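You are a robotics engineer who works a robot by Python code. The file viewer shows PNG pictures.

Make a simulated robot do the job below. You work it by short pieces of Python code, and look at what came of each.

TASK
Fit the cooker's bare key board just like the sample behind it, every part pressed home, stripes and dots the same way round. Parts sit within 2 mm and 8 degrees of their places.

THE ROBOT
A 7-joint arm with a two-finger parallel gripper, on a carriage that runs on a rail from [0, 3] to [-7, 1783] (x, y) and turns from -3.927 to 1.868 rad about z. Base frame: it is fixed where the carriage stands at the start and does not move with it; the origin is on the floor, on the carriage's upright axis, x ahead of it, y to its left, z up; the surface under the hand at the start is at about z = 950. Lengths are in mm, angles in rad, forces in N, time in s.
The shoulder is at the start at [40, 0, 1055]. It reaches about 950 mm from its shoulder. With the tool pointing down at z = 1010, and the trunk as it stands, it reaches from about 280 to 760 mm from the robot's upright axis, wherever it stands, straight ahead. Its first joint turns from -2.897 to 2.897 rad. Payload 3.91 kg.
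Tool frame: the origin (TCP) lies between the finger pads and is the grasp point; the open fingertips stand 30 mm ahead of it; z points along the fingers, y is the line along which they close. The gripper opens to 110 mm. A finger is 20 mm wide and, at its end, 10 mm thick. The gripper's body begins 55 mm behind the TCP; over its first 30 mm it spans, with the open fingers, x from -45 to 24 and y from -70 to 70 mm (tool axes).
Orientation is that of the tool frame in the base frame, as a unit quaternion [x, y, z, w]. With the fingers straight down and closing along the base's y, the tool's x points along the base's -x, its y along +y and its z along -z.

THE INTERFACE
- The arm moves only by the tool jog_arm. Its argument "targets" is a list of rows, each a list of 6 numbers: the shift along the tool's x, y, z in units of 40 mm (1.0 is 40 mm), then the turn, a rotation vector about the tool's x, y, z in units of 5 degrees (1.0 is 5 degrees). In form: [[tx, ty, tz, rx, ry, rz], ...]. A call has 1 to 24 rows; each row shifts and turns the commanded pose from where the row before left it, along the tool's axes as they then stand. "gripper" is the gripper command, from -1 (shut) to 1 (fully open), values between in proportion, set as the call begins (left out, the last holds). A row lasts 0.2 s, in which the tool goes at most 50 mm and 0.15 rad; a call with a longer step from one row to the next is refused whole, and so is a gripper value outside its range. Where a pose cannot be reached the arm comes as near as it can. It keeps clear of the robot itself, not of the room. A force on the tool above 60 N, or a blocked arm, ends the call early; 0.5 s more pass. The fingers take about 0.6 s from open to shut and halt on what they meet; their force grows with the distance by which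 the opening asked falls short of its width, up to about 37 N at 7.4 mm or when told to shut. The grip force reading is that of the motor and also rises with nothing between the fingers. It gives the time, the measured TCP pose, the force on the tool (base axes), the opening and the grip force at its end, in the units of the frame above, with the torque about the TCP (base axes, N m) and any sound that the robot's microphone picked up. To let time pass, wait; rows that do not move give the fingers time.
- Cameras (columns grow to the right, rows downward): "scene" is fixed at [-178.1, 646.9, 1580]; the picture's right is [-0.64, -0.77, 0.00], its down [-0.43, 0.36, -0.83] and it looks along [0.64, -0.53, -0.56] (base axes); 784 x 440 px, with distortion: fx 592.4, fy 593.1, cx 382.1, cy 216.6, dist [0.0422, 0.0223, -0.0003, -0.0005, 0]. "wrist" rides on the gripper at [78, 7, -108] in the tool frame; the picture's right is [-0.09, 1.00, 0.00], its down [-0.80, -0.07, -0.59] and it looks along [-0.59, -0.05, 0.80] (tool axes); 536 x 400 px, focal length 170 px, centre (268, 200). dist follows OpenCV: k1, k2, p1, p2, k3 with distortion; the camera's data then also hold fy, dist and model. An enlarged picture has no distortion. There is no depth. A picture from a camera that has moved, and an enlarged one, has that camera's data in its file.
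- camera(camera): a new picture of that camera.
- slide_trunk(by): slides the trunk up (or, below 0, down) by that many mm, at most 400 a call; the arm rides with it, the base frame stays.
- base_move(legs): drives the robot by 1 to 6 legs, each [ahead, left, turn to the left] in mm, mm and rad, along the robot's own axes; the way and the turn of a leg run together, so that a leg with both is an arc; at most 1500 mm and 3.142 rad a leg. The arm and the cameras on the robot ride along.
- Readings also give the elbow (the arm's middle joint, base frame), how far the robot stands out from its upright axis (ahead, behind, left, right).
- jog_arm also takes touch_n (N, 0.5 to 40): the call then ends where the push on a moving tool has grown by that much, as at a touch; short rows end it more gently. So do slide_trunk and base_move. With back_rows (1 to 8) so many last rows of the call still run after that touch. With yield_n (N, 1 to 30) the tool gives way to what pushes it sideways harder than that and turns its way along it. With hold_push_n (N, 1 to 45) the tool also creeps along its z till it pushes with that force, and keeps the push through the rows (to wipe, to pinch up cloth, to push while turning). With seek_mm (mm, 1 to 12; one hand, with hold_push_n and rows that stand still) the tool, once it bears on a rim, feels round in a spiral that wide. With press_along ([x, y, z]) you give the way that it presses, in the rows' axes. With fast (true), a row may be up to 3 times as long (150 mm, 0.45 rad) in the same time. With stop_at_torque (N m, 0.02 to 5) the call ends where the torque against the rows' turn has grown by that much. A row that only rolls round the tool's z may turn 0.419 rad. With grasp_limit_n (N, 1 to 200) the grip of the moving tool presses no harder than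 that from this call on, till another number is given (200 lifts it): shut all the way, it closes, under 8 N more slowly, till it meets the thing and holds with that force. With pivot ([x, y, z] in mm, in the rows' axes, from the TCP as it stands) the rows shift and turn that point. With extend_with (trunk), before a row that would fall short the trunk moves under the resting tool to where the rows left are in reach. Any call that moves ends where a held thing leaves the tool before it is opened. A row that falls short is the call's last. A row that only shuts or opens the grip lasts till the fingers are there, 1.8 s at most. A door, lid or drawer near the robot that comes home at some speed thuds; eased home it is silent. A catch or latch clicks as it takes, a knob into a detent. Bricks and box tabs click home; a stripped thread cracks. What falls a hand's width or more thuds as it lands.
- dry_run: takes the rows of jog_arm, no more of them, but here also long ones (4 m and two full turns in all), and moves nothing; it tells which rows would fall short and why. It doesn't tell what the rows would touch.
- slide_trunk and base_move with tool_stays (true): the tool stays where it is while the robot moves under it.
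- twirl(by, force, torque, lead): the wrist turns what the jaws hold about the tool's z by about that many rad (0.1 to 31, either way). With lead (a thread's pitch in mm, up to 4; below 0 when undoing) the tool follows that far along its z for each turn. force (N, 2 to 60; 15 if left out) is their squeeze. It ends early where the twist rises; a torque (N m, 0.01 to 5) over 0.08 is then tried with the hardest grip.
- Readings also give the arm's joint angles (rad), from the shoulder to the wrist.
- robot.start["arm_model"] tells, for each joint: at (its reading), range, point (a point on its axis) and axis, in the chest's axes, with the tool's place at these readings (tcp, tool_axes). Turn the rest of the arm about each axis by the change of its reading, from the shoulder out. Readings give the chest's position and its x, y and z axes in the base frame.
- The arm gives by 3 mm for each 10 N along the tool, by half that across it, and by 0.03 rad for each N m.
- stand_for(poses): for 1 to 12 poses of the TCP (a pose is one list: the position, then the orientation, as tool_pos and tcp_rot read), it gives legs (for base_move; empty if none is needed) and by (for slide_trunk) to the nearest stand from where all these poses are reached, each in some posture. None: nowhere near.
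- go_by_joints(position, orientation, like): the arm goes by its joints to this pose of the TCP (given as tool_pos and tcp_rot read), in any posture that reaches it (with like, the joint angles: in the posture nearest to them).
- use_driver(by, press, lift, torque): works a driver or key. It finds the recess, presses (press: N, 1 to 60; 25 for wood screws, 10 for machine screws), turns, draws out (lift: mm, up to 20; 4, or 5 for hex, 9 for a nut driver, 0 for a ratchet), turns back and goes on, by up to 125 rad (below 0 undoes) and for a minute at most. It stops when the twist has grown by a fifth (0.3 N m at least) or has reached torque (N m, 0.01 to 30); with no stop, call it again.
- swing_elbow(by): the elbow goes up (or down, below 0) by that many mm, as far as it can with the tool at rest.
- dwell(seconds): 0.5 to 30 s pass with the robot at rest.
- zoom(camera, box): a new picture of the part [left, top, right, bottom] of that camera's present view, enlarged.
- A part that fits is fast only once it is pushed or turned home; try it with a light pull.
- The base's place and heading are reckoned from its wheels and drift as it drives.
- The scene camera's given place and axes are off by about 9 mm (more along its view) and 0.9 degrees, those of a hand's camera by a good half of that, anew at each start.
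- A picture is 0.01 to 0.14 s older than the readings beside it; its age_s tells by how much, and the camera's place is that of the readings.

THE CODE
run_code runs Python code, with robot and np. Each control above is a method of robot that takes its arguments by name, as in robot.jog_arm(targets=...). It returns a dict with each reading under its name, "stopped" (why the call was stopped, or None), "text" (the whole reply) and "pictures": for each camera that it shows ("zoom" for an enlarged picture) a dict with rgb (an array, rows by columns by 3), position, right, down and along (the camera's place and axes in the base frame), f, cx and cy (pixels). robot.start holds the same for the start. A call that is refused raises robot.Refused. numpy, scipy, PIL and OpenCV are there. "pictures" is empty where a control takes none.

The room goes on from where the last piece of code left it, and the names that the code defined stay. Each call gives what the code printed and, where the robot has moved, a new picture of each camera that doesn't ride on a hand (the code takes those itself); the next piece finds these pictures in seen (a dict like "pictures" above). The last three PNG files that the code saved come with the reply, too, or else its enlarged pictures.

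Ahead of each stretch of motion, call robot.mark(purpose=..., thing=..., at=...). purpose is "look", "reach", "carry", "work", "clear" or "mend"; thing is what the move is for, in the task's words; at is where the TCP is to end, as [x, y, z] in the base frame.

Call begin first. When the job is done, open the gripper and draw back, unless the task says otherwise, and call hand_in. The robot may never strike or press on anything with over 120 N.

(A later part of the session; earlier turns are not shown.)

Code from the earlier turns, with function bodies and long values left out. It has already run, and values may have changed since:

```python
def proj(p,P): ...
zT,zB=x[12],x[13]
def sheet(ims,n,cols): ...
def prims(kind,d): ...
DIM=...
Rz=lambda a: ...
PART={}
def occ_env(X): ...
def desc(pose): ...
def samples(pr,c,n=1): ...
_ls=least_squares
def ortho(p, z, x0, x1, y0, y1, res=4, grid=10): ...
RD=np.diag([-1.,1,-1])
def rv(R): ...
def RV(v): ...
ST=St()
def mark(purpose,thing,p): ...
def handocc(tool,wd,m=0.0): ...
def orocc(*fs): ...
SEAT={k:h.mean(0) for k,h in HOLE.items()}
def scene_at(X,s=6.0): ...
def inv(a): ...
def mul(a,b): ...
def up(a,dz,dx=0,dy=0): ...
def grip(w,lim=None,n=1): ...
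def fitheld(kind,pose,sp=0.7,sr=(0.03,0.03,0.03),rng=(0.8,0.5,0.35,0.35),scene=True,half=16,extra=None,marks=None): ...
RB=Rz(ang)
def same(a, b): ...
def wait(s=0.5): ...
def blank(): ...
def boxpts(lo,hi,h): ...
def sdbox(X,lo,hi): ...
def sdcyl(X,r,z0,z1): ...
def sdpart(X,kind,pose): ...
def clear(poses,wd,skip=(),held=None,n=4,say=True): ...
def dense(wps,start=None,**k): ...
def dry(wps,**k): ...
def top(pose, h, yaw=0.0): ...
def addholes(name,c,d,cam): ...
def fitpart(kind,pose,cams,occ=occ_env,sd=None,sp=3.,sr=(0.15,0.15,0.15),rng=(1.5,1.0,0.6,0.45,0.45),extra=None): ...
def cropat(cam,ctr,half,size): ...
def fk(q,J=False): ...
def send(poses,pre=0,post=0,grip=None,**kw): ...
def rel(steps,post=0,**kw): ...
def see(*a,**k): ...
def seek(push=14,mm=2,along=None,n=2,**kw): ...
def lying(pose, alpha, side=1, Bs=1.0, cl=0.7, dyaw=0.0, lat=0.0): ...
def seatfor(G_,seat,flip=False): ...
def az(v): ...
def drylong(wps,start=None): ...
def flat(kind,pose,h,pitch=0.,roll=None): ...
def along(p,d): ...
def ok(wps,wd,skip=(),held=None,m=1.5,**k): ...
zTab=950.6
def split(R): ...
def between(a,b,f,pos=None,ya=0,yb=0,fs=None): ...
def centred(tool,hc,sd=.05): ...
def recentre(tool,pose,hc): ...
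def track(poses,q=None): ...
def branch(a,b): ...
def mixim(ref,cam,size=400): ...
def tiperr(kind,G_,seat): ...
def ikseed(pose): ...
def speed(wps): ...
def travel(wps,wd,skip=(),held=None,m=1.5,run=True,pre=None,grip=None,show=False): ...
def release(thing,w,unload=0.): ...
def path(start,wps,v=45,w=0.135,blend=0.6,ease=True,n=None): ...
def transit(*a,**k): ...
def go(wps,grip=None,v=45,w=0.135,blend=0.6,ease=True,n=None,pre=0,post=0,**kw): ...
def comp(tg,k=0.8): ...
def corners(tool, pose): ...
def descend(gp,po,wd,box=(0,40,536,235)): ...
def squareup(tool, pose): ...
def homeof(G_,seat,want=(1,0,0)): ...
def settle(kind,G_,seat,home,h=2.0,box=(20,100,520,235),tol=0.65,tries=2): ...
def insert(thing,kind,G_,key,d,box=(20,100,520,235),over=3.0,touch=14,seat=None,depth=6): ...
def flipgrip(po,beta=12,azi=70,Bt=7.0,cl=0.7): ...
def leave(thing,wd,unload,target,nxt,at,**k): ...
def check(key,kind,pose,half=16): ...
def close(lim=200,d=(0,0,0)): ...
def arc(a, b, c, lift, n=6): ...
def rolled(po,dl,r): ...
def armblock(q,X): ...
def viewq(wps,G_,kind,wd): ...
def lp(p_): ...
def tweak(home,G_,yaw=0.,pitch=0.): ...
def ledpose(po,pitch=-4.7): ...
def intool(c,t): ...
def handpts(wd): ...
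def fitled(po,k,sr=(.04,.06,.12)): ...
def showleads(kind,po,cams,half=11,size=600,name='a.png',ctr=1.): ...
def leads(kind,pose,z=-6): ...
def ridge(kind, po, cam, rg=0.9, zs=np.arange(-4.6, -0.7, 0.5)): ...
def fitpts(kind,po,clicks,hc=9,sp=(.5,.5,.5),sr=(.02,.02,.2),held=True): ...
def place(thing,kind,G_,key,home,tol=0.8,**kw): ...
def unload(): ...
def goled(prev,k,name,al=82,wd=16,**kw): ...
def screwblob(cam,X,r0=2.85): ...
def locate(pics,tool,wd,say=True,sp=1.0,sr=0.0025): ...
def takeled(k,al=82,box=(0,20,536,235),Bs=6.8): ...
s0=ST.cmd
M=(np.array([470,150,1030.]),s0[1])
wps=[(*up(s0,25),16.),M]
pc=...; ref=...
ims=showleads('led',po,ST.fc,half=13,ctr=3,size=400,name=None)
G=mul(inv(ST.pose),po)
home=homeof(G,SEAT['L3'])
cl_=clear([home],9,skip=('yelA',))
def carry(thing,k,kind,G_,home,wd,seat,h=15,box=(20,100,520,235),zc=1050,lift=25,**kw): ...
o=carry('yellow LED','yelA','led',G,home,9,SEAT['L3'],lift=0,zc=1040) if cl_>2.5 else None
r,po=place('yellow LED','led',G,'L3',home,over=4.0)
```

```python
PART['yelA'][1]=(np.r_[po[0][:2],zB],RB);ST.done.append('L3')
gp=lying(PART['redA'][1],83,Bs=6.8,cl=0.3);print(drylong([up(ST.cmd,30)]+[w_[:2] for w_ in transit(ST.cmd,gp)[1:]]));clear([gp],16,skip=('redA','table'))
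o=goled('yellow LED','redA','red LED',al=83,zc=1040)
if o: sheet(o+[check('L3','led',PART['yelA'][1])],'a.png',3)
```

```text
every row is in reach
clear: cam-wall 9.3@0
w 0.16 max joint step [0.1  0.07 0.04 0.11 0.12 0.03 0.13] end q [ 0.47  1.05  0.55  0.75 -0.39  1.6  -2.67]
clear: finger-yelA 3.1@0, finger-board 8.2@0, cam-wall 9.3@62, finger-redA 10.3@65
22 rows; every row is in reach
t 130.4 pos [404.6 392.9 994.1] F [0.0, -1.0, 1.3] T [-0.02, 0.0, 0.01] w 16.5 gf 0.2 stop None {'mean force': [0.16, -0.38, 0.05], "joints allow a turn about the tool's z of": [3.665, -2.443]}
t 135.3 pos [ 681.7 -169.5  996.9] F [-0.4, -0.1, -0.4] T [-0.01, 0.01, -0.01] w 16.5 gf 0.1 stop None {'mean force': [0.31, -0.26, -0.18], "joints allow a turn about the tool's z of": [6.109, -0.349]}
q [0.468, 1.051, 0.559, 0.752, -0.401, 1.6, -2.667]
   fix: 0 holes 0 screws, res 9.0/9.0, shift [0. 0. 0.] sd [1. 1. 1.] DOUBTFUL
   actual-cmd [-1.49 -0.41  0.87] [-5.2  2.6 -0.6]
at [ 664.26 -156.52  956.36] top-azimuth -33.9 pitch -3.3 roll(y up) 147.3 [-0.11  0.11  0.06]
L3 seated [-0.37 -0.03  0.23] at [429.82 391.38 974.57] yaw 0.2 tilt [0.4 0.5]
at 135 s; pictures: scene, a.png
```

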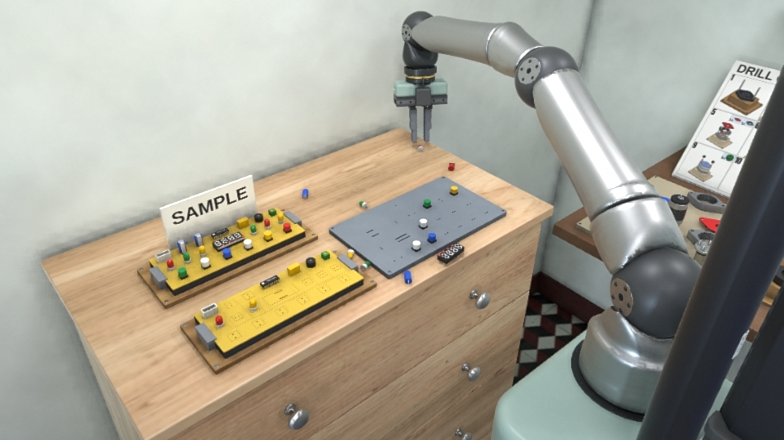

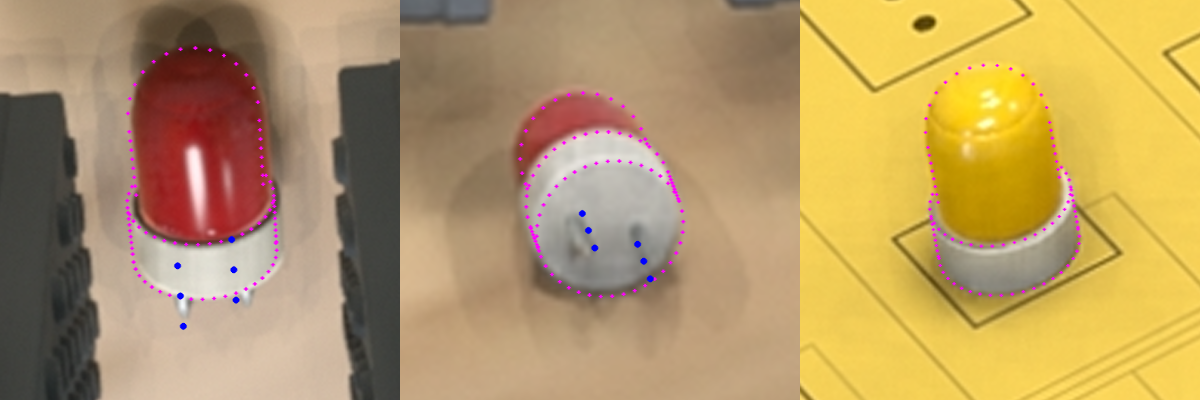

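```python
t,R=PART['redA'][1];cand=[(abs(np.degrees(np.arctan2((R@Rz(a_))[2,1],(R@Rz(a_))[2,0]))-166),a_) for a_ in np.radians(np.arange(-40,41,1.))];PART['redA'][1]=(t,R@Rz(min(cand)[1]));print(desc(PART['redA'][1]))
pc=takeled('redA',al=83);ims=showleads('led',pc,ST.fc,half=13,ctr=3,size=400,name=None)
def midlook(thing,k,kind,G_,M,at,wd=9):
    wps=[(*up(ST.cmd,25),16.),M];mark('carry',thing,at)
    if not travel(wps,wd,skip=(k,),held=(kind,G_)): return None
    p_=mul(ST.pose,G_);see(box=(0,20,536,235),near=p_[0]+p_[1]@[0,0,5],say=False);p_=mul(ST.pose,G_);ST.fc=[ST.cams[1],scene_at(p_[0])];return p_
if 7.5<ST.r['gripper_width']<11:
    G=mul(inv(ST.pose),pc);pc=midlook('red LED','redA','led',G,(np.array([490,110,1030.]),ST.cmd[1]),homeof(G,SEAT['L5'])[0]);ref=ST.cams[1]
    showleads('led',pc,ST.fc,half=13,ctr=3,name='b.png')
sheet(ims,'a.png',2)
```

```text
at [ 664.26 -156.52  956.36] top-azimuth -33.9 pitch -3.3 roll(y up) 166.3
t 136.4 pos [ 682.8 -167.6  982.9] F [0.3, -0.9, -0.1] T [0.01, -0.03, 0.05] w 14.5 gf 0.1 stop None {'mean force': [-0.29, 0.14, 0.0], "joints allow a turn about the tool's z of": [6.109, -0.349]}
   fix: 0 holes 0 screws, res 9.0/9.0, shift [0. 0. 0.] sd [1. 1. 1.] DOUBTFUL
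   actual-cmd [-1.26 -0.6   1.05] [-4.  -1.9  5.1]
LED as seen by the hand [-0.36 -0.35  0.  ] s [26.94  7.08] height [0.72 4.23] lateral 0.11
t 137.0 pos [ 682.4 -169.   982.6] F [0.0, -0.3, -0.4] T [-0.02, 0.0, 0.03] w 8.6 gf 28.6 stop None {'mean force': [-0.28, -0.06, 0.07], "joints allow a turn about the tool's z of": [6.109, -0.349]}
   fix: 0 holes 0 screws, res 9.0/9.0, shift [0. 0. 0.] sd [1. 1. 1.] DOUBTFUL
   actual-cmd [-1.26 -0.61  1.05] [-4.1 -1.9  5.2]
s [26.95  7.1 ] height [0.71 4.23] lateral 0.05
w 0.135 max joint step [0.03 0.1  0.03 0.19 0.03 0.08 0.07] end q [ 0.41  0.45  0.75  1.8  -0.18  1.12 -2.15]
clear: held-table 2.1@0, finger-table 2.4@0, cam-wall 10.8@0, finger-grnA 41.0@25
11 rows; every row is in reach
t 139.7 pos [ 488.7  109.5 1032. ] F [-0.1, -0.1, 0.1] T [-0.01, 0.0, 0.06] w 8.6 gf 29.0 stop None {'mean force': [0.05, 0.21, 0.32], "joints allow a turn about the tool's z of": [5.585, -1.745]}
q [0.428, 0.456, 0.782, 1.796, -0.188, 1.133, -2.145]
   fix: 22 holes 3 screws, res 0.3/2.4, shift [ 1.8  0.2 -0.4] sd [0.04 0.03 0.06] 
   actual-cmd [ 0.08 -0.59  1.72] [0.3 1.  3.5]
at 140 s; pictures: scene, b.png, a.png
```

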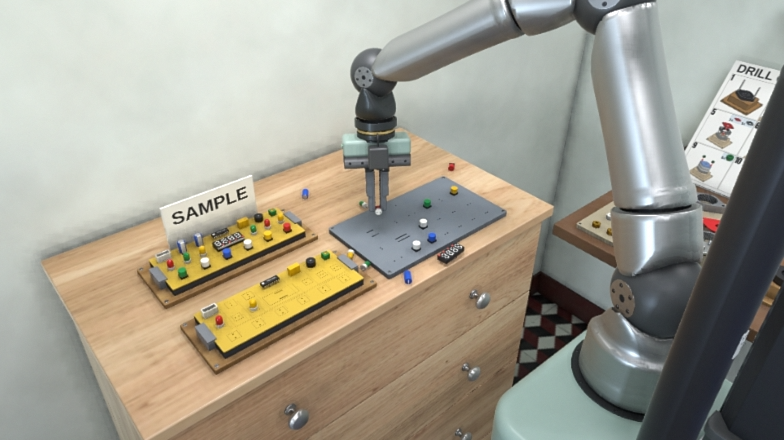

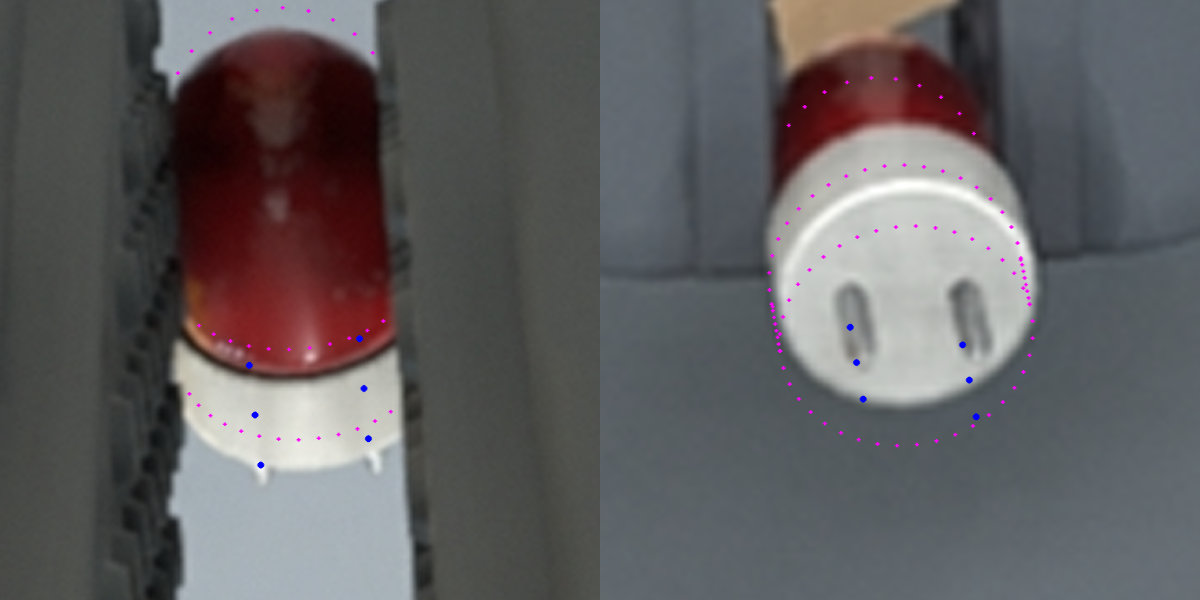

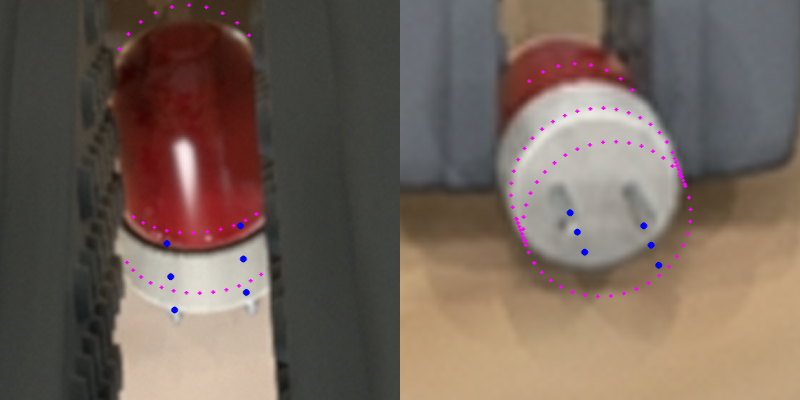

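```python
def prefit(kind,po,clicks,hc=9):
    qs=ST.qs;cen=centred(ST.pose,hc,.1);js=[]
    for iq in set(c[0] for c in clicks): pass
    off={iq:np.mean([uv for i,uv in clicks if i==iq],0)-proj(qs[iq],leads(kind,po,-5.9)).mean(0) if sum(i==iq for i,_ in clicks)==2 else 0 for iq,_ in clicks}
    js=[np.argmin(np.linalg.norm(proj(qs[iq],leads(kind,po,-5.9))+off[iq]-uv,axis=1)) for iq,uv in clicks]
    mk=lambda x:(po[0]+x[:3],po[1]@Rz(x[3]))
    s_=_ls(lambda x:np.concatenate([(proj(qs[iq],leads(kind,mk(x),-5.9))[j]-uv)/3 for (iq,uv),j in zip(clicks,js)]+[cen(mk(x)),x[:3]/3,x[3:]/.5]),np.zeros(4));print('prefit',s_.x.round(2),s_.fun[:2*len(clicks)].round(1));return mk(s_.x)
ck=[(1,(263,368)),(1,(381,365)),(0,(263,485)),(0,(378,473))]
po=fitpts('led',prefit('led',pc,ck),ck,sr=(.03,.06,.1));ims=showleads('led',po,ST.fc,half=13,ctr=3,size=400,name=None)
G=mul(inv(ST.pose),po);home=homeof(G,SEAT['L5']);print('azimuth',az(home[1][:,2]),home[1][2,2],ikseed(home).round(2));cl_=clear([home],9,skip=('redA',))
o=carry('red LED','redA','led',G,home,9,SEAT['L5'],lift=0,zc=1040) if cl_>2.5 else None
sheet(ims+(o or []),'a.png',4)
```

```text
prefit [ 0.02 -0.16  1.94 -0.2 ] [ 0.2 -0.  -0.4  0.1 -0.2 -0.1 -1.1  0.2]
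at [ 471.65  121.58 1007.76] top-azimuth -33.1 pitch -3.4 roll(y up) 177.7 moved [ 0.06 -0.02  0.04]
s [26.89  7.04] height [49.81 53.42] lateral 0.08
azimuth -1.8265721285953809 -0.12135445670400294 [-0.51  0.6   0.59  2.45 -2.12  1.63 -0.3 ]
clear: body-table 6.7@0, finger-board 6.9@0, finger-buz 18.5@0, finger-holder 20.7@0
w 0.135 max joint step [0.11 0.04 0.04 0.07 0.13 0.08 0.12] end q [-0.58  0.52  0.5   2.45 -2.09  1.55 -0.3 ]
clear: held-board 8.8@59, held-buz 17.4@59, body-table 21.7@59, finger-board 21.9@59
20 rows; every row is in reach
t 144.2 pos [ 406.7  270.8 1010.8] F [-0.1, 0.4, -0.9] T [0.01, -0.02, -0.01] w 8.5 gf 28.6 stop None {'mean force': [0.26, -0.41, -0.06], "joints allow a turn about the tool's z of": [3.665, -2.793]}
q [-0.586, 0.517, 0.494, 2.45, -2.086, 1.538, -0.302]
   fix: 14 holes 4 screws, res 0.4/1.8, shift [-0.1  0.2  0.2] sd [0.03 0.03 0.04] 
   actual-cmd [ 1.17 -1.18  0.48] [ 1.1  5.2 -1.8]
tips [ 1.04 -1.19  9.4 ]
at 144 s; pictures: scene, a.png
```

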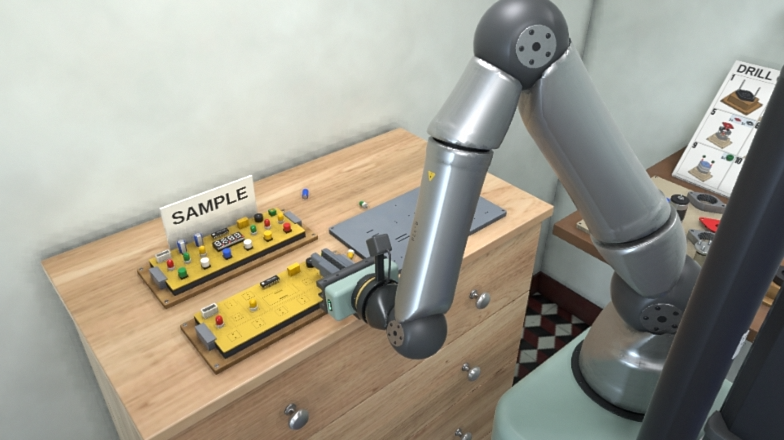

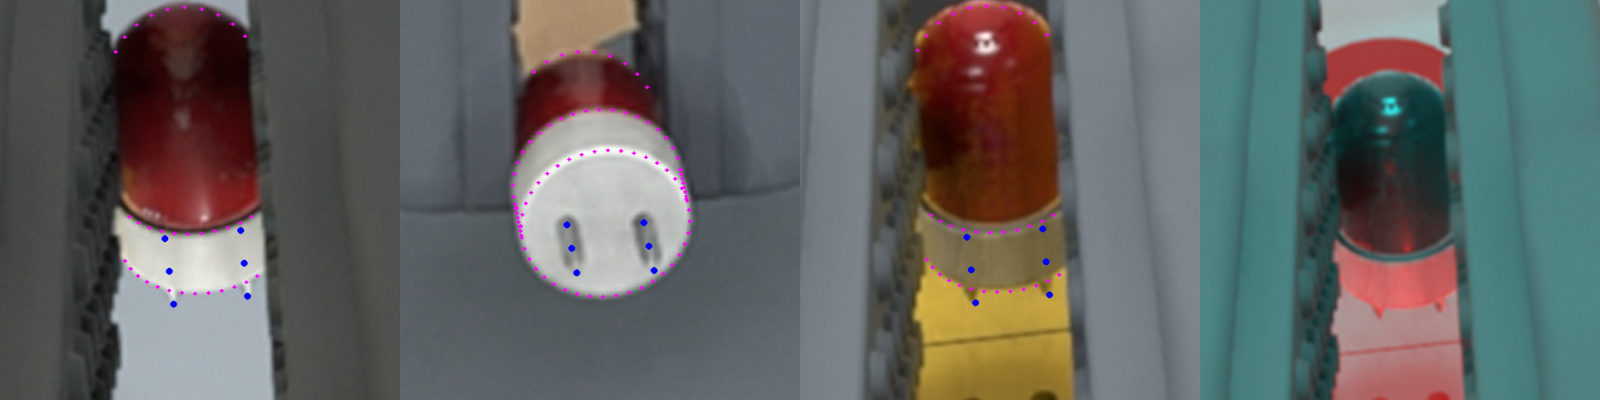

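```python
r,po=place('red LED','led',G,'L5',home,over=3.5)
```

```text
t 145.3 pos [ 406.   270.8 1002.7] F [-0.1, 0.0, 0.9] T [-0.02, -0.02, -0.04] w 8.5 gf 29.2 stop None {'mean force': [-0.13, -0.11, 0.12], "joints allow a turn about the tool's z of": [3.491, -2.793]}
   fix: 13 holes 4 screws, res 0.3/1.3, shift [ 0.1 -0.1  0.4] sd [0.03 0.05 0.03] 
   actual-cmd [ 0.78 -1.12  0.53] [-3.3  2.1 -2.3]
  tips off [-0.16 -0.32  2.19]
t 147.1 pos [404.8 271.1 993.9] F [-0.1, -0.1, 9.1] T [-0.04, -0.22, -0.03] w 8.5 gf 28.6 stop None {'mean force': [-0.17, -0.21, 9.55], "joints allow a turn about the tool's z of": [3.491, -2.793], 'heard': 'snap'}
   fix: 18 holes 4 screws, res 0.4/1.5, shift [-0.2  0.   0.8] sd [0.02 0.02 0.02] 
   actual-cmd [ 0.28 -0.76  2.67] [ -3.5 -11.   -3.6]
  seat off [-0.25  0.31 -1.03] at [430.45 270.94 973.31] yaw 0.1 tilt [-0.7  0.2] snap
at 147 s; pictures: scene, a.png
```

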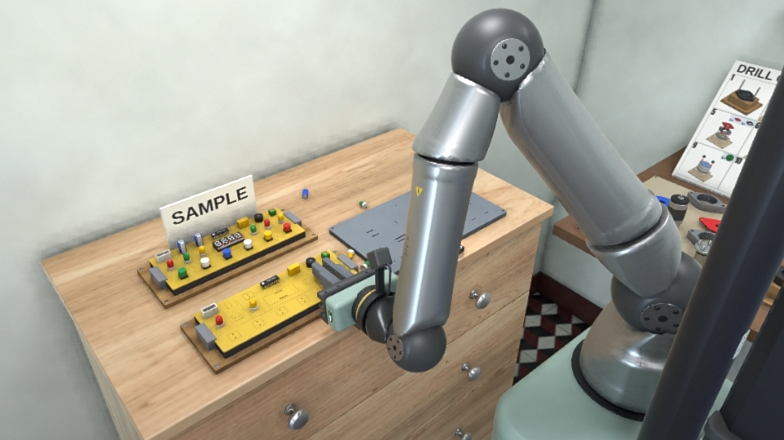

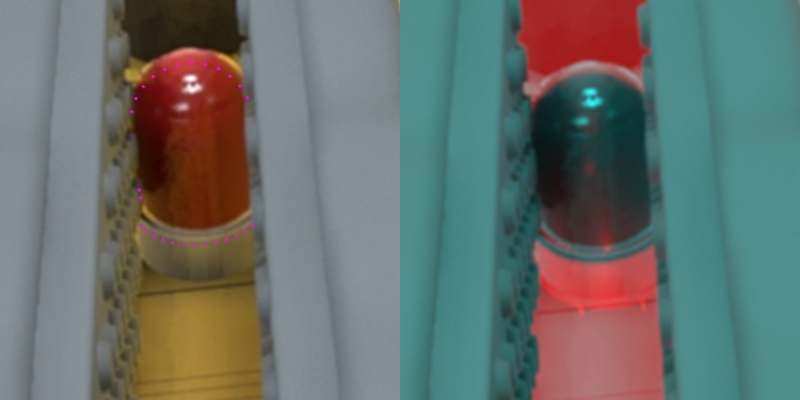

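```python
PART['redA'][1]=(np.r_[po[0][:2],zB],RB);ST.done.append('L5')
gp=(np.array([421.5,192.7,zTab+1.5+30]),Rz(np.pi/2)@RD);clear([gp],19.5,n=5)
if leave('red LED',19.5,unload()+.2,up(gp,14),'green LED',gp[0],zc=1040,lift=28,drop=18):
    po=PART['grnB'][1];see(box=(0,20,536,235),near=po[0]+po[1]@[0,0,6],say=False)
    c=ST.cams[1];sheet(showleads('led',po,[c],half=20,ctr=5,size=500,name=None)+[ortho(c,zT,400,445,172,214,11,5),check('L5','led',PART['redA'][1])],'a.png',3)
```

```text
clear: finger-table 1.6@0, finger-tray 2.7@0, finger-grnB 2.7@0, finger-holder 2.8@0, finger-yelB 11.0@0
w 0.135 max joint step [0.07 0.05 0.02 0.07 0.15 0.12 0.09] end q [ 0.1   0.31  0.65  2.04 -0.25  0.86 -0.87]
clear: finger-redA 4.0@0, finger-holder 6.2@65, finger-tray 6.3@65, finger-grnB 7.3@65
22 rows; every row is in reach
t 147.8 pos [405.1 271.9 993.9] F [-0.3, 0.9, 0.2] T [-0.02, 0.0, 0.02] w 19.4 gf 0.0 stop None {'mean force': [-0.08, 0.07, 0.33], "joints allow a turn about the tool's z of": [3.491, -2.793]}
t 152.7 pos [421.5 192.  996.5] F [-0.2, 0.0, 0.2] T [-0.02, -0.01, -0.01] w 19.4 gf 0.1 stop None {'mean force': [-0.19, 0.13, -0.05], "joints allow a turn about the tool's z of": [4.189, -2.967]}
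q [0.094, 0.312, 0.648, 2.039, -0.246, 0.864, -0.885]
   fix: 5 holes 5 screws, res 0.4/2.4, shift [ 1.  -1.7 -0.2] sd [0.04 0.04 0.07] 
   actual-cmd [ 1.01 -1.41  1.11] [ 2.  -0.8  3.1]
L5 seated [-0.19  0.45  0.19] at [430.51 271.08 974.53] yaw 0.2 tilt [ 0.4 -0.3]
at 153 s; pictures: scene, a.png
```

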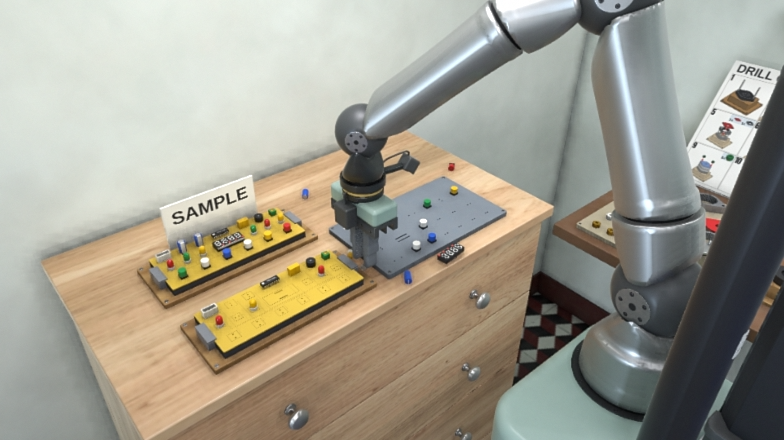

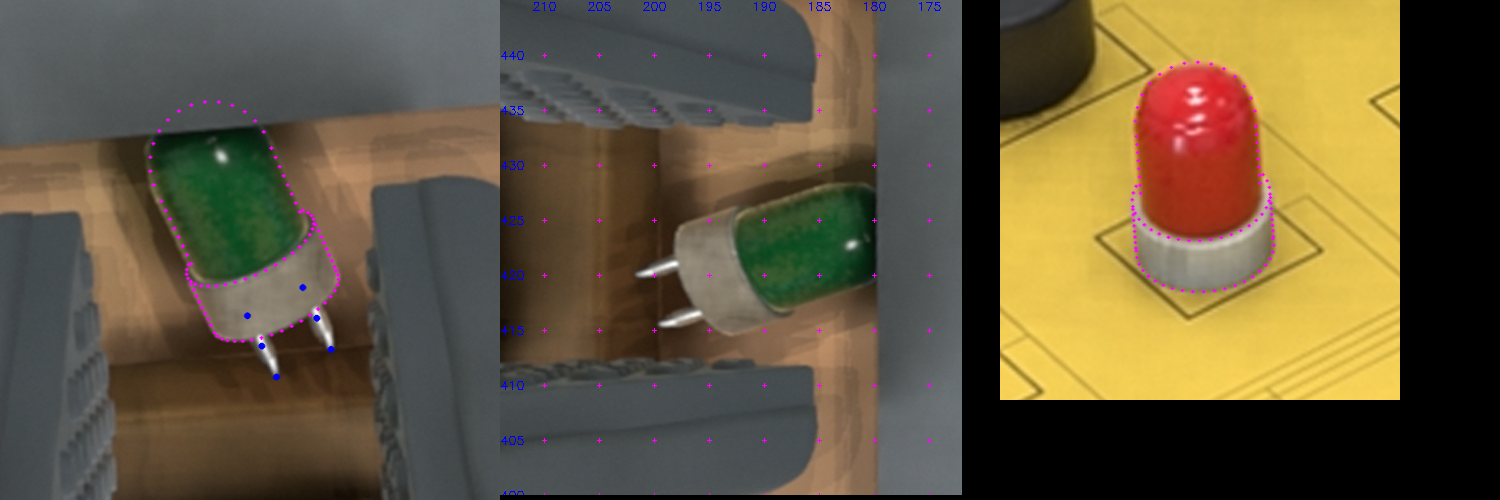

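```python
tg=comp(gp);r=go([up(tg,11),up(tg,5),tg],v=6,post=2,touch_n=4);ST.aim=gp
see(box=(0,20,536,235),near=po[0]+po[1]@[0,0,6]);ims=showleads('led',po,[ST.cams[1]],half=20,ctr=5,size=500,name=None)
if not r['stopped']:
    close(15);see(box=(0,20,536,235),near=po[0]+po[1]@[0,0,6],say=False)
    pc=(np.array([ST.pose[0][0],198.3,po[0][2]]),Rz(np.radians(-18.6))@po[1]);ims+=showleads('led',pc,[ST.cams[1],scene_at(pc[0])],half=20,ctr=5,size=500,name=None)
sheet(ims,'a.png',3)
```

```text
t 154.1 pos [420.6 193.  983.4] F [-0.2, 0.3, 0.7] T [0.0, -0.01, 0.0] w 19.4 gf 0.0 stop None {'mean force': [0.11, -0.21, -0.07], "joints allow a turn about the tool's z of": [4.189, -2.967]}
   fix: 4 holes 5 screws, res 0.6/2.5, shift [ 1.4 -1.2  0.3] sd [0.03 0.04 0.09] 
tool [420.9  192.97 982.7 ] off aim [-0.6   0.27  0.6 ] [ 0.0008 -0.0003  0.0035]
   actual-cmd [ 0.2  -0.86  1.49] [ 1.6 -0.6  4.7]
t 155.6 pos [420.8 193.  982.7] F [0.3, 0.5, -0.5] T [0.01, -0.03, 0.01] w 10.2 gf 15.0 stop None {'mean force': [0.14, -0.08, -0.07], "joints allow a turn about the tool's z of": [4.189, -2.967]}
   fix: 4 holes 5 screws, res 0.6/2.5, shift [ 1.1 -1.3  0.2] sd [0.03 0.04 0.09] 
   actual-cmd [ 0.1  -0.86  1.47] [ 1.5 -1.3  2. ]
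at 156 s; pictures: scene, a.png
```

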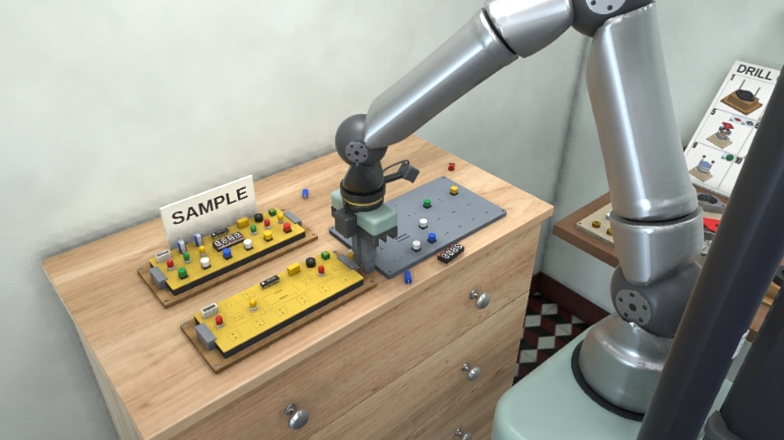

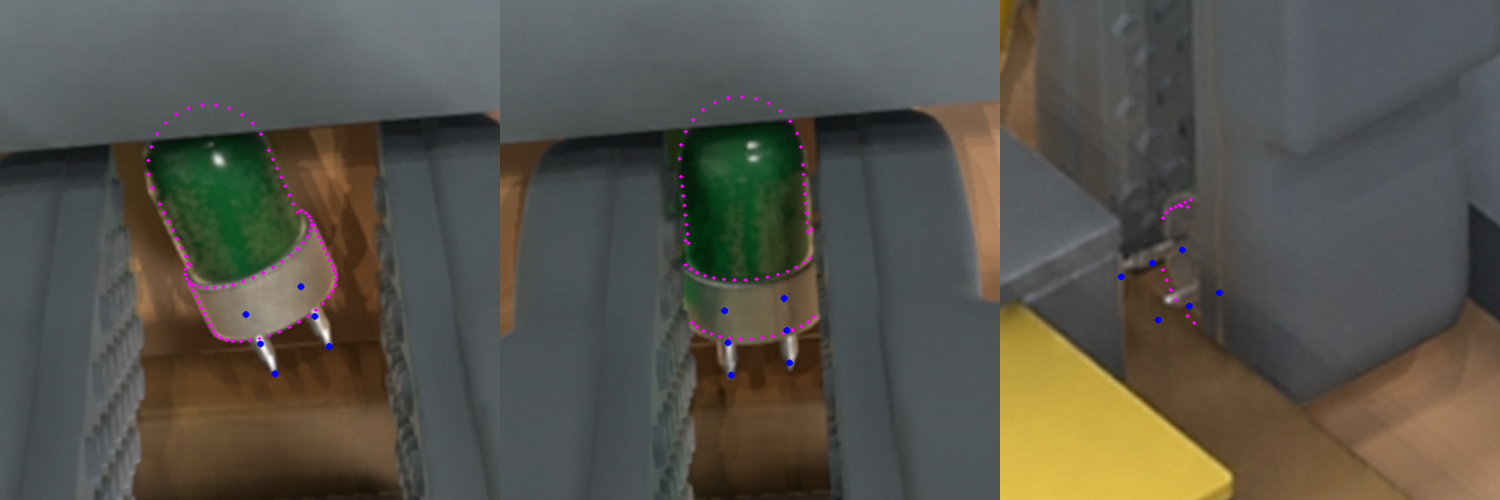

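```python
ST.fc=[ST.cams[1],scene_at(pc[0])];showleads('led',pc,ST.fc,half=20,ctr=5,size=500,name=None)
ck=[(0,(230,378)),(0,(291,373)),(1,(122,267)),(1,(165,302))]
po=fitpts('led',prefit('led',pc,ck,3),ck,hc=3,sr=(.03,.06,.1));G=mul(inv(ST.pose),po);ref=ST.cams[1]
def laydown(thing,k,G_,tgt,wd=11,rise=20):
    po_=mul(ST.pose,G_);low=(samples(prims('led',DIM['led']),np.array([300,200,100.]))[0]@po_[1].T+po_[0])[:,2].min();fing=ST.pose[0][2]-30
    dz=zT-min(low,fing-0.2);t_=(np.array([tgt[0],tgt[1],0.])+(ST.cmd[0]-po_[0])*[1,1,0]+[0,0,ST.cmd[0][2]+dz],ST.cmd[1])
    wps=[(*up(ST.cmd,rise),12.),up(t_,rise-dz),(*up(t_,2.5),8.)];mark('carry',thing,t_[0])
    if not travel(wps,wd,skip=(k,'holder','tray','table'),held=('led',G_)): return None
    r=rel([(0,0,-1.5),(0,0,-1.0),(0,0,-.8),(0,0,-.7)],post=2,touch_n=2.0)
    p_=mul(ST.pose,G_);see(box=(0,20,536,235),near=p_[0]+p_[1]@[0,0,5],say=False);p_=mul(ST.pose,G_);print(desc(p_),'fingertips over tray %.2f'%(ST.pose[0][2]-30-zT));return p_
po=laydown('green LED','grnB',G,(416,171))
ST.fc=[ST.cams[1],scene_at(po[0])];showleads('led',po,ST.fc,half=15,ctr=4,size=500)
```

```text
prefit [-0.03 -0.12  1.31 -0.2 ] [ 0.2  0.   0.1 -0.4  0.5  0.1 -1.  -0.3]
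at [420.77 198.19 957.46] top-azimuth -90.0 pitch -5.6 roll(y up) 176.6 moved [ 0.01  0.02 -0.14]
s [15.6 -4.3] height [2.07 2.09] lateral 0.04
w 0.135 max joint step [0.05 0.03 0.01 0.03 0.02 0.02 0.05] end q [ 0.15  0.28  0.64  2.1  -0.22  0.83 -0.94]
clear: held-clampR 9.2@0, finger-clampR 10.7@0, finger-yelB 16.1@0, held-board 19.5@0
5 rows; every row is in reach
t 157.1 pos [415.5 164.5 992.3] F [-0.9, -0.4, -0.4] T [0.0, 0.0, 0.0] w 10.2 gf 14.2 stop None {'mean force': [0.57, -0.18, -0.46], "joints allow a turn about the tool's z of": [4.189, -2.793]}
q [0.15, 0.274, 0.641, 2.101, -0.222, 0.831, -0.949]
t 158.2 pos [415.9 165.8 991.7] F [0.1, 0.1, 0.4] T [-0.04, 0.01, -0.02] w 10.2 gf 14.4 stop stopped in row 3: the force on the tool changed by as much as was asked; the commanded pose now lies on the row's line, as far along as the tool got {"joints allow a turn about the tool's z of": [4.189, -2.793], 'stopped in row 3': "the force on the tool changed by as much as was asked; the commanded pose now lies on the row's line, as far along as the tool got"}
   fix: 9 holes 5 screws, res 0.5/1.9, shift [ 0.7 -1.8 -0.1] sd [0.03 0.04 0.06] 
command re-based
at [414.81 171.02 966.4 ] top-azimuth -89.9 pitch -5.6 roll(y up) 176.6 fingertips over tray 1.22
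at 158 s; pictures: scene, a.png
```

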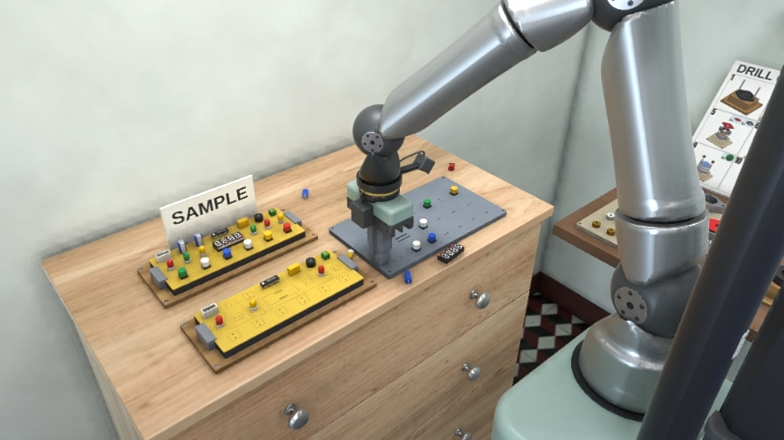

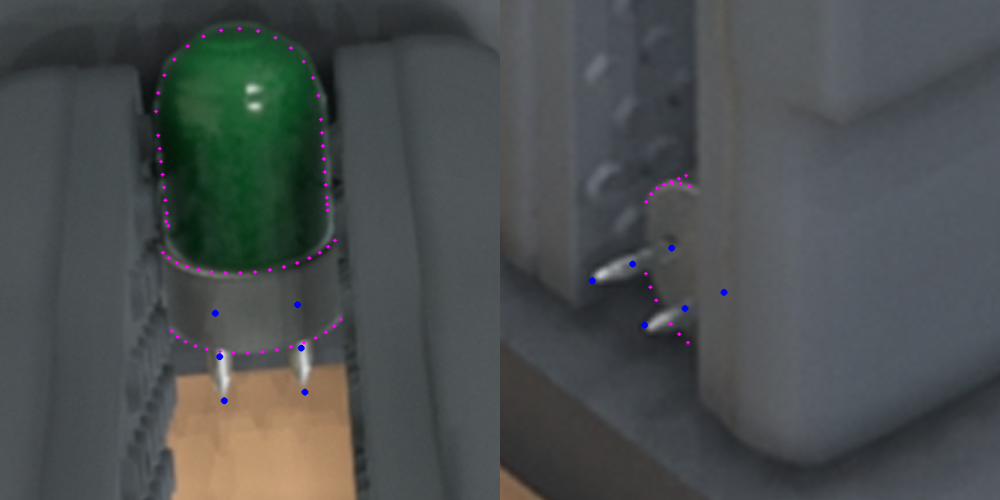

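```python
def lyingon(po,floor,*a,**k):
    d=floor-zTab;g_=lying(up(po,-d),*a,**k);return up(g_,d)
def regrip(thing,k,po,al=82):
    release(thing,14.0);see(box=(0,20,536,235),near=po[0]+po[1]@[0,0,5],say=False)
    po=fitheld('led',(np.r_[po[0][:2],zT+5.9],po[1]),sp=(1.5,.5,.1),sr=(.06,.02,.2),rng=(1.5,.9,.6,.4));PART[k][1]=po;ims=showleads('led',po,ST.fc,half=15,ctr=4,size=400,name=None)
    return po,ims
po,ims=regrip('green LED','grnB',po)
gp=lyingon(po,zT,82,Bs=6.8,cl=0.5);s0=ST.cmd;dv=rv(s0[1].T@gp[1])
wps=[((s0[0]+gp[0])/2+[0,0,1.5],s0[1]@RV(dv/2)),gp];mark('reach','green LED',gp[0])
if clear(dense(wps,s0,v=8,w=.07),14)>0.2:
    go(wps,v=8,w=.07,post=2);see(box=(0,20,536,235),near=po[0]+po[1]@[0,0,5],say=False)
    po=fitheld('led',po,sp=(1,.5,.1),sr=(.06,.02,.1),rng=(1.0,.6,.4));print(corners(ST.pose,po));ims+=showleads('led',po,ST.fc,half=15,ctr=4,size=400,name=None)
sheet(ims,'a.png',4)
```

```text
t 159.0 pos [414.7 165.8 991.5] F [-0.2, -0.1, 0.0] T [-0.05, 0.02, 0.0] w 16.0 gf 0.0 stop None {'mean force': [-0.05, -0.03, -0.02], "joints allow a turn about the tool's z of": [4.189, -2.793]}
   fix: 9 holes 5 screws, res 0.4/2.0, shift [ 1.1 -1.7  0.2] sd [0.03 0.04 0.06] 
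   actual-cmd [-0.03 -0.03 -0.01] [0.2 0.3 0.2]
led at [414.65 170.79 966.41] top-azimuth -89.6 pitch -4.6 roll(y up) 173.7 moved [-0.16 -0.23  0.11] [-0.9 -2.9  0.1] 0.005 [105, 54]
clear: finger-tray 0.5@14, finger-grnB 1.3@0, finger-table 10.4@14, finger-yelB 28.5@0
t 160.8 pos [416.8 147.5 992.4] F [0.2, -0.2, -0.1] T [-0.02, 0.02, -0.01] w 14.1 gf 0.0 stop None {'mean force': [-0.01, 0.09, -0.16], "joints allow a turn about the tool's z of": [4.538, -2.793]}
   fix: 5 holes 3 screws, res 0.4/2.8, shift [ 1.5 -0.9 -0.2] sd [0.04 0.07 0.06] 
   actual-cmd [ 2.52 -0.75  0.61] [-0.1  3.8  2.7]
led at [414.35 171.23 966.36] top-azimuth -89.1 pitch -4.5 roll(y up) 176.7 moved [-0.31  0.45 -0.05] [-0.2  3.   0.8] 0.005 [16, 56]
s [27.78  7.99] height [10.92 15.29] lateral 2.62
at 161 s; pictures: scene, a.png
```

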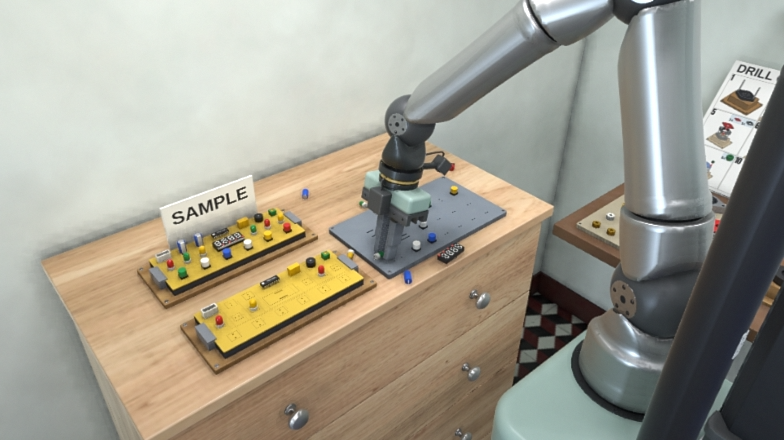

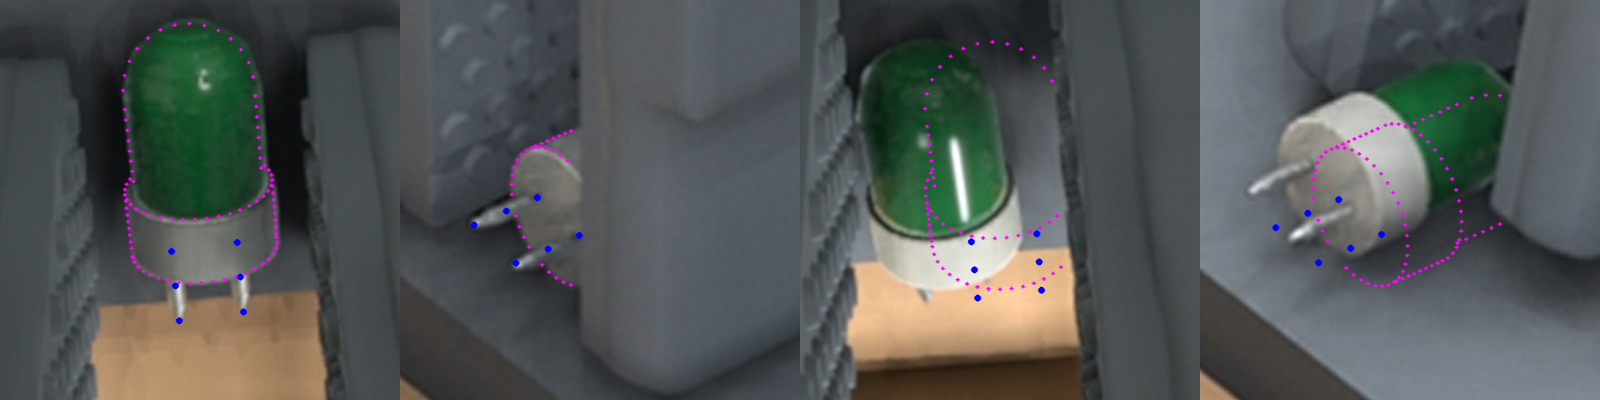

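```python
best=None
for dl in(3,4,5):
    for rl in(-20,0,20):
        p_=(po[0]+[dl,0,0],Rz(np.radians(4))@po[1]@Rz(np.radians(rl)))
        def ex(p,qs=ST.qs):
            P_=proj(qs[1],leads('led',p,-5.9));U_=np.array([(48,192),(88,240)]);return (P_-U_).ravel()/1.0 if np.linalg.norm(P_[0]-U_[0])<np.linalg.norm(P_[1]-U_[0]) else (P_[::-1]-U_).ravel()/1.0
        _,p2,_,e=fitpart('led',p_,ST.fc,orocc(occ_env,handocc(ST.pose,14,.5)),sp=(1.5,1,.1),sr=(.1,.02,.4),rng=(1.0,.6,.4),extra=ex);sc_=np.abs(ex(p2)).mean()-0.02*sum(e[1])
        if best is None or sc_<best[0]: best=(sc_,p2,e)
po=best[1];print(desc(po),best[2],corners(ST.pose,po));showleads('led',po,ST.fc,half=15,ctr=4,size=500)
```

```text
at [418.65 170.86 966.41] top-azimuth -87.8 pitch -3.6 roll(y up) 160.7 (0.0049635581900487075, [88, 127]) s [27.25  7.51] height [10.92 15.29] lateral -1.79
at 161 s; pictures: a.png
```

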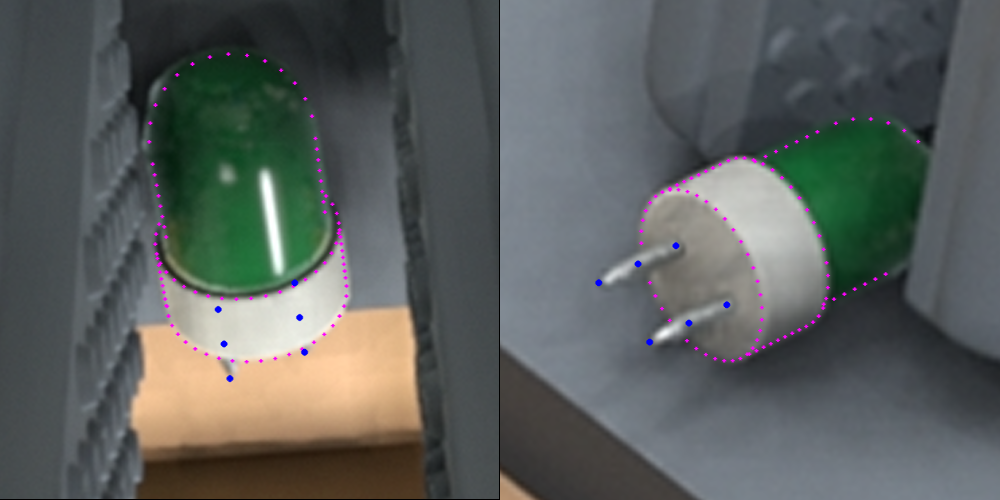

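```python
PART['grnB'][1]=po;rel([(0.8,0.4,-0.6)],post=1);close(30);see(box=(0,20,536,235),near=po[0]+po[1]@[0,0,6],say=False);ST.fc=[ST.cams[1],scene_at(po[0])]
pc=recentre(ST.pose,up(squareup(ST.pose,po) if False else po,0.8),9);print(corners(ST.pose,pc));showleads('led',pc,ST.fc,half=13,ctr=3);ref=ST.cams[1]
```

```text
t 161.3 pos [417.3 147.  993. ] F [0.6, -0.1, -0.4] T [0.01, -0.01, 0.03] w 14.1 gf 0.0 stop None {"joints allow a turn about the tool's z of": [4.538, -2.793]}
t 162.3 pos [417.3 147.  993. ] F [-0.1, 0.7, -0.8] T [-0.02, -0.02, -0.01] w 9.0 gf 26.3 stop None {'mean force': [0.22, 0.01, 0.36], "joints allow a turn about the tool's z of": [4.538, -2.793]}
   fix: 7 holes 3 screws, res 0.4/1.3, shift [ 1.6 -0.9 -0.2] sd [0.04 0.06 0.03] 
   actual-cmd [ 1.82 -1.09  1.23] [-1.1  4.4  2.4]
s [27.33  7.59] height [10.94 15.29] lateral 0.17
at 162 s; pictures: scene, a.png
```

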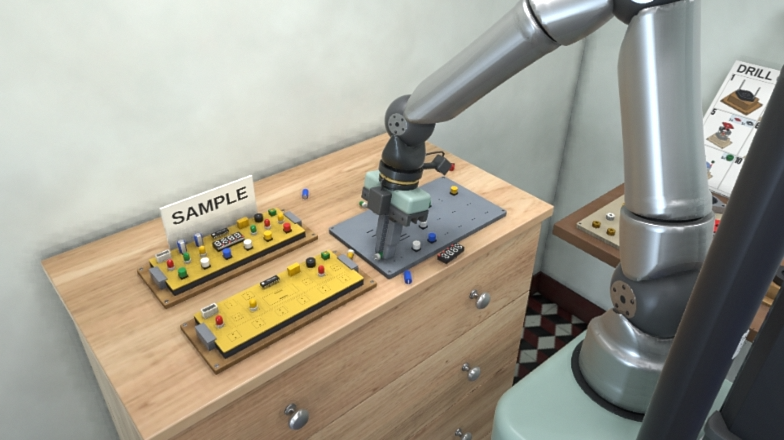

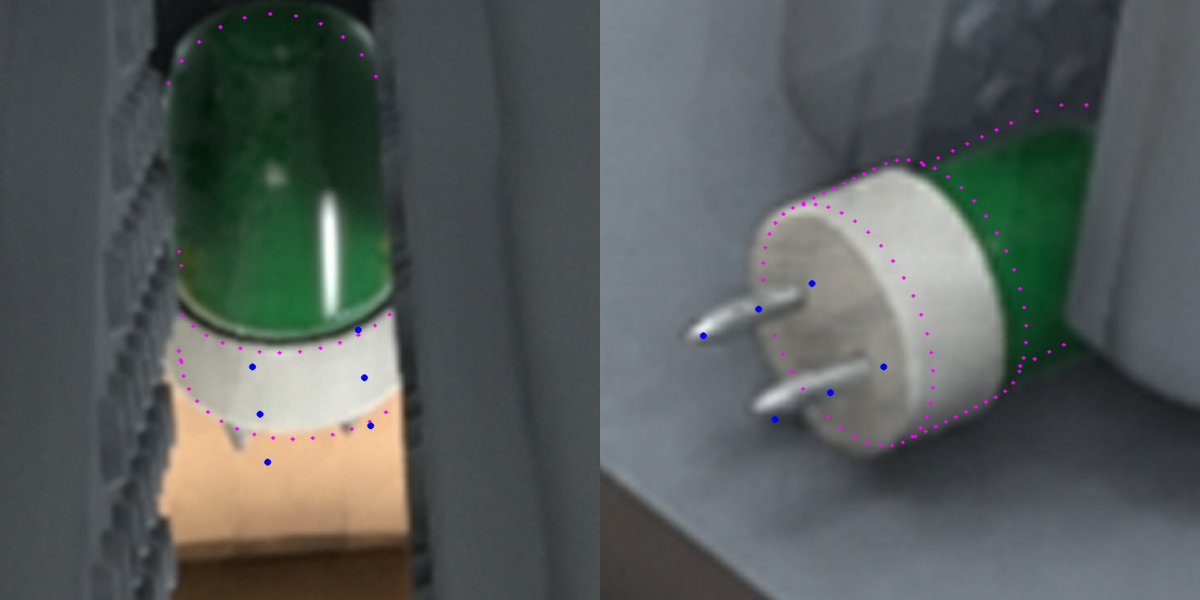

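```python
def alignaxis(tool,po,hc=9):
    g=mul(inv(tool),po);z=g[1][:,2];z2=z*[1,0,1];z2/=np.linalg.norm(z2);c=g[0]+hc*z;R=RV(np.cross(z,z2))@g[1];return mul(tool,(c-hc*R[:,2],R))
ck=[(0,(243,450)),(0,(350,436)),(1,(85,339)),(1,(152,409))]
po=fitpts('led',prefit('led',alignaxis(ST.pose,pc),ck),ck,sr=(.03,.06,.1));ims=showleads('led',po,ST.fc,half=13,ctr=3,size=400,name=None)
G=mul(inv(ST.pose),po);home=homeof(G,SEAT['L4']);print('azimuth',az(home[1][:,2]),home[1][2,2],ikseed(home).round(2));cl_=clear([home],9,skip=('grnB',))
o=carry('green LED','grnB','led',G,home,9,SEAT['L4'],zc=1040) if cl_>2.5 else None
sheet(ims+(o or []),'a.png',4)
```

```text
prefit [ 0.38  0.49 -0.25 -0.21] [ 1.3  1.4  2.  -0.  -0.1  1.   2.2  0.4]
at [417.46 171.31 966.74] top-azimuth -91.9 pitch -4.9 roll(y up) 172.8 moved [ 0.03 -0.03 -0.23]
s [27.83  8.02] height [10.94 15.29] lateral -0.16
azimuth -7.780557651604607 -0.1322403265668282 [-0.58  0.65  0.6   2.31 -1.96  1.67 -0.42]
clear: finger-redA 7.1@0, finger-board 7.4@0, body-table 8.2@0, finger-holder 21.2@0
w 0.16 max joint step [0.09 0.05 0.03 0.07 0.16 0.12 0.1 ] end q [-0.63  0.58  0.55  2.31 -1.93  1.61 -0.44]
clear: held-tray 1.9@0, finger-tray 2.5@0, held-board 8.7@59, finger-redA 11.3@59
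20 rows; every row is in reach
t 167.2 pos [ 404.7  301.9 1012.9] F [-0.4, 0.0, -0.4] T [-0.03, -0.03, -0.02] w 8.8 gf 27.0 stop None {'mean force': [0.28, 0.05, 0.09], "joints allow a turn about the tool's z of": [3.665, -2.618]}
q [-0.628, 0.581, 0.546, 2.306, -1.932, 1.6, -0.445]
   fix: 17 holes 4 screws, res 0.4/2.0, shift [ 0.   0.4 -0.4] sd [0.03 0.02 0.03] 
   actual-cmd [2.27 1.4  0.83] [-2.1  0.6 -1.7]
tips [2.25 1.3  9.88]
at 167 s; pictures: scene, a.png
```

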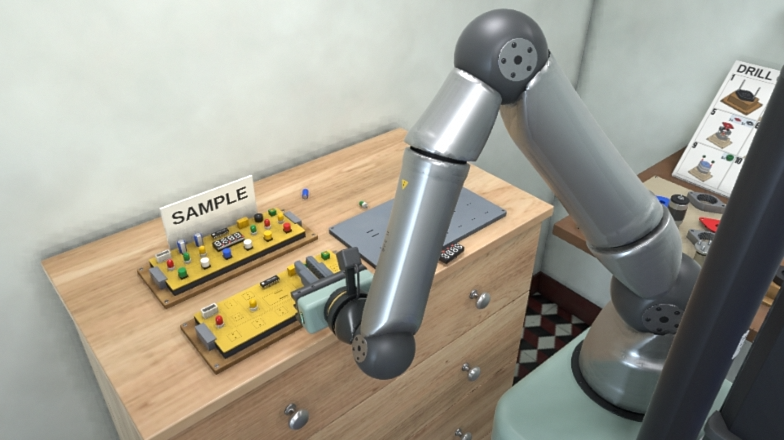

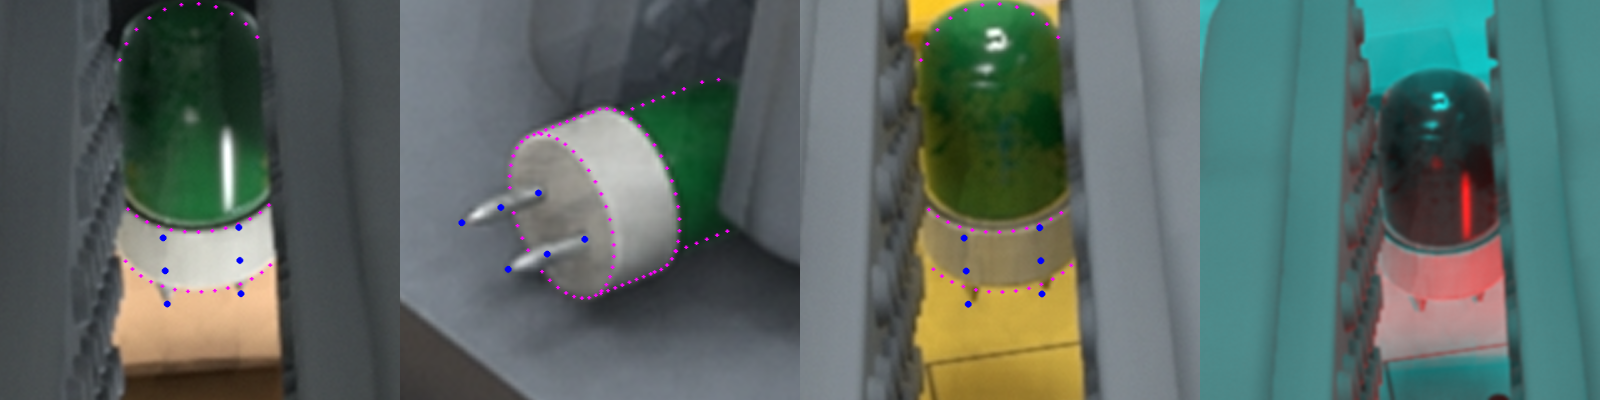

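```python
po=mul(ST.pose,G);p2=alignaxis(ST.pose,po);print(proj(ST.qs[0],leads('led',po,-5.9)).round(0),proj(ST.qs[0],leads('led',p2,-5.9)).round(0))
G=mul(inv(ST.pose),p2);home=homeof(G,SEAT['L4']);ref=ST.cams[1]
r,po=place('green LED','led',G,'L4',home,over=3.5)
```

```text
[[242. 292.]
 [168. 302.]] [[251. 290.]
 [178. 303.]]
t 168.7 pos [ 403.2  301.7 1003.8] F [-1.1, 0.7, -0.1] T [0.02, -0.01, 0.0] w 8.8 gf 26.9 stop None {'mean force': [-0.06, 0.21, -0.17], "joints allow a turn about the tool's z of": [3.491, -2.618]}
   fix: 14 holes 4 screws, res 0.3/1.4, shift [ 0.  -0.2 -0.4] sd [0.03 0.03 0.02] 
   actual-cmd [2.44 0.88 1.67] [-6.1  0.5 -1.4]
  tips off [ 0.62 -0.41  3.07]
t 170.8 pos [403.3 302.2 996.5] F [0.8, -0.2, 11.1] T [-0.05, -0.28, -0.04] w 8.8 gf 27.1 stop None {'mean force': [0.55, 0.07, 11.0], "joints allow a turn about the tool's z of": [3.491, -2.618], 'heard': 'snap'}
   fix: 15 holes 5 screws, res 0.3/1.7, shift [0.3 0.1 0.1] sd [0.02 0.02 0.02] 
   actual-cmd [1.79 0.97 4.25] [ -2.  -16.7  -5.8]
  seat off [-0.24  0.04 -0.45] at [430.36 297.65 973.89] yaw -0.1 tilt [-1.   0.1] snap
at 171 s; pictures: scene, a.png
```

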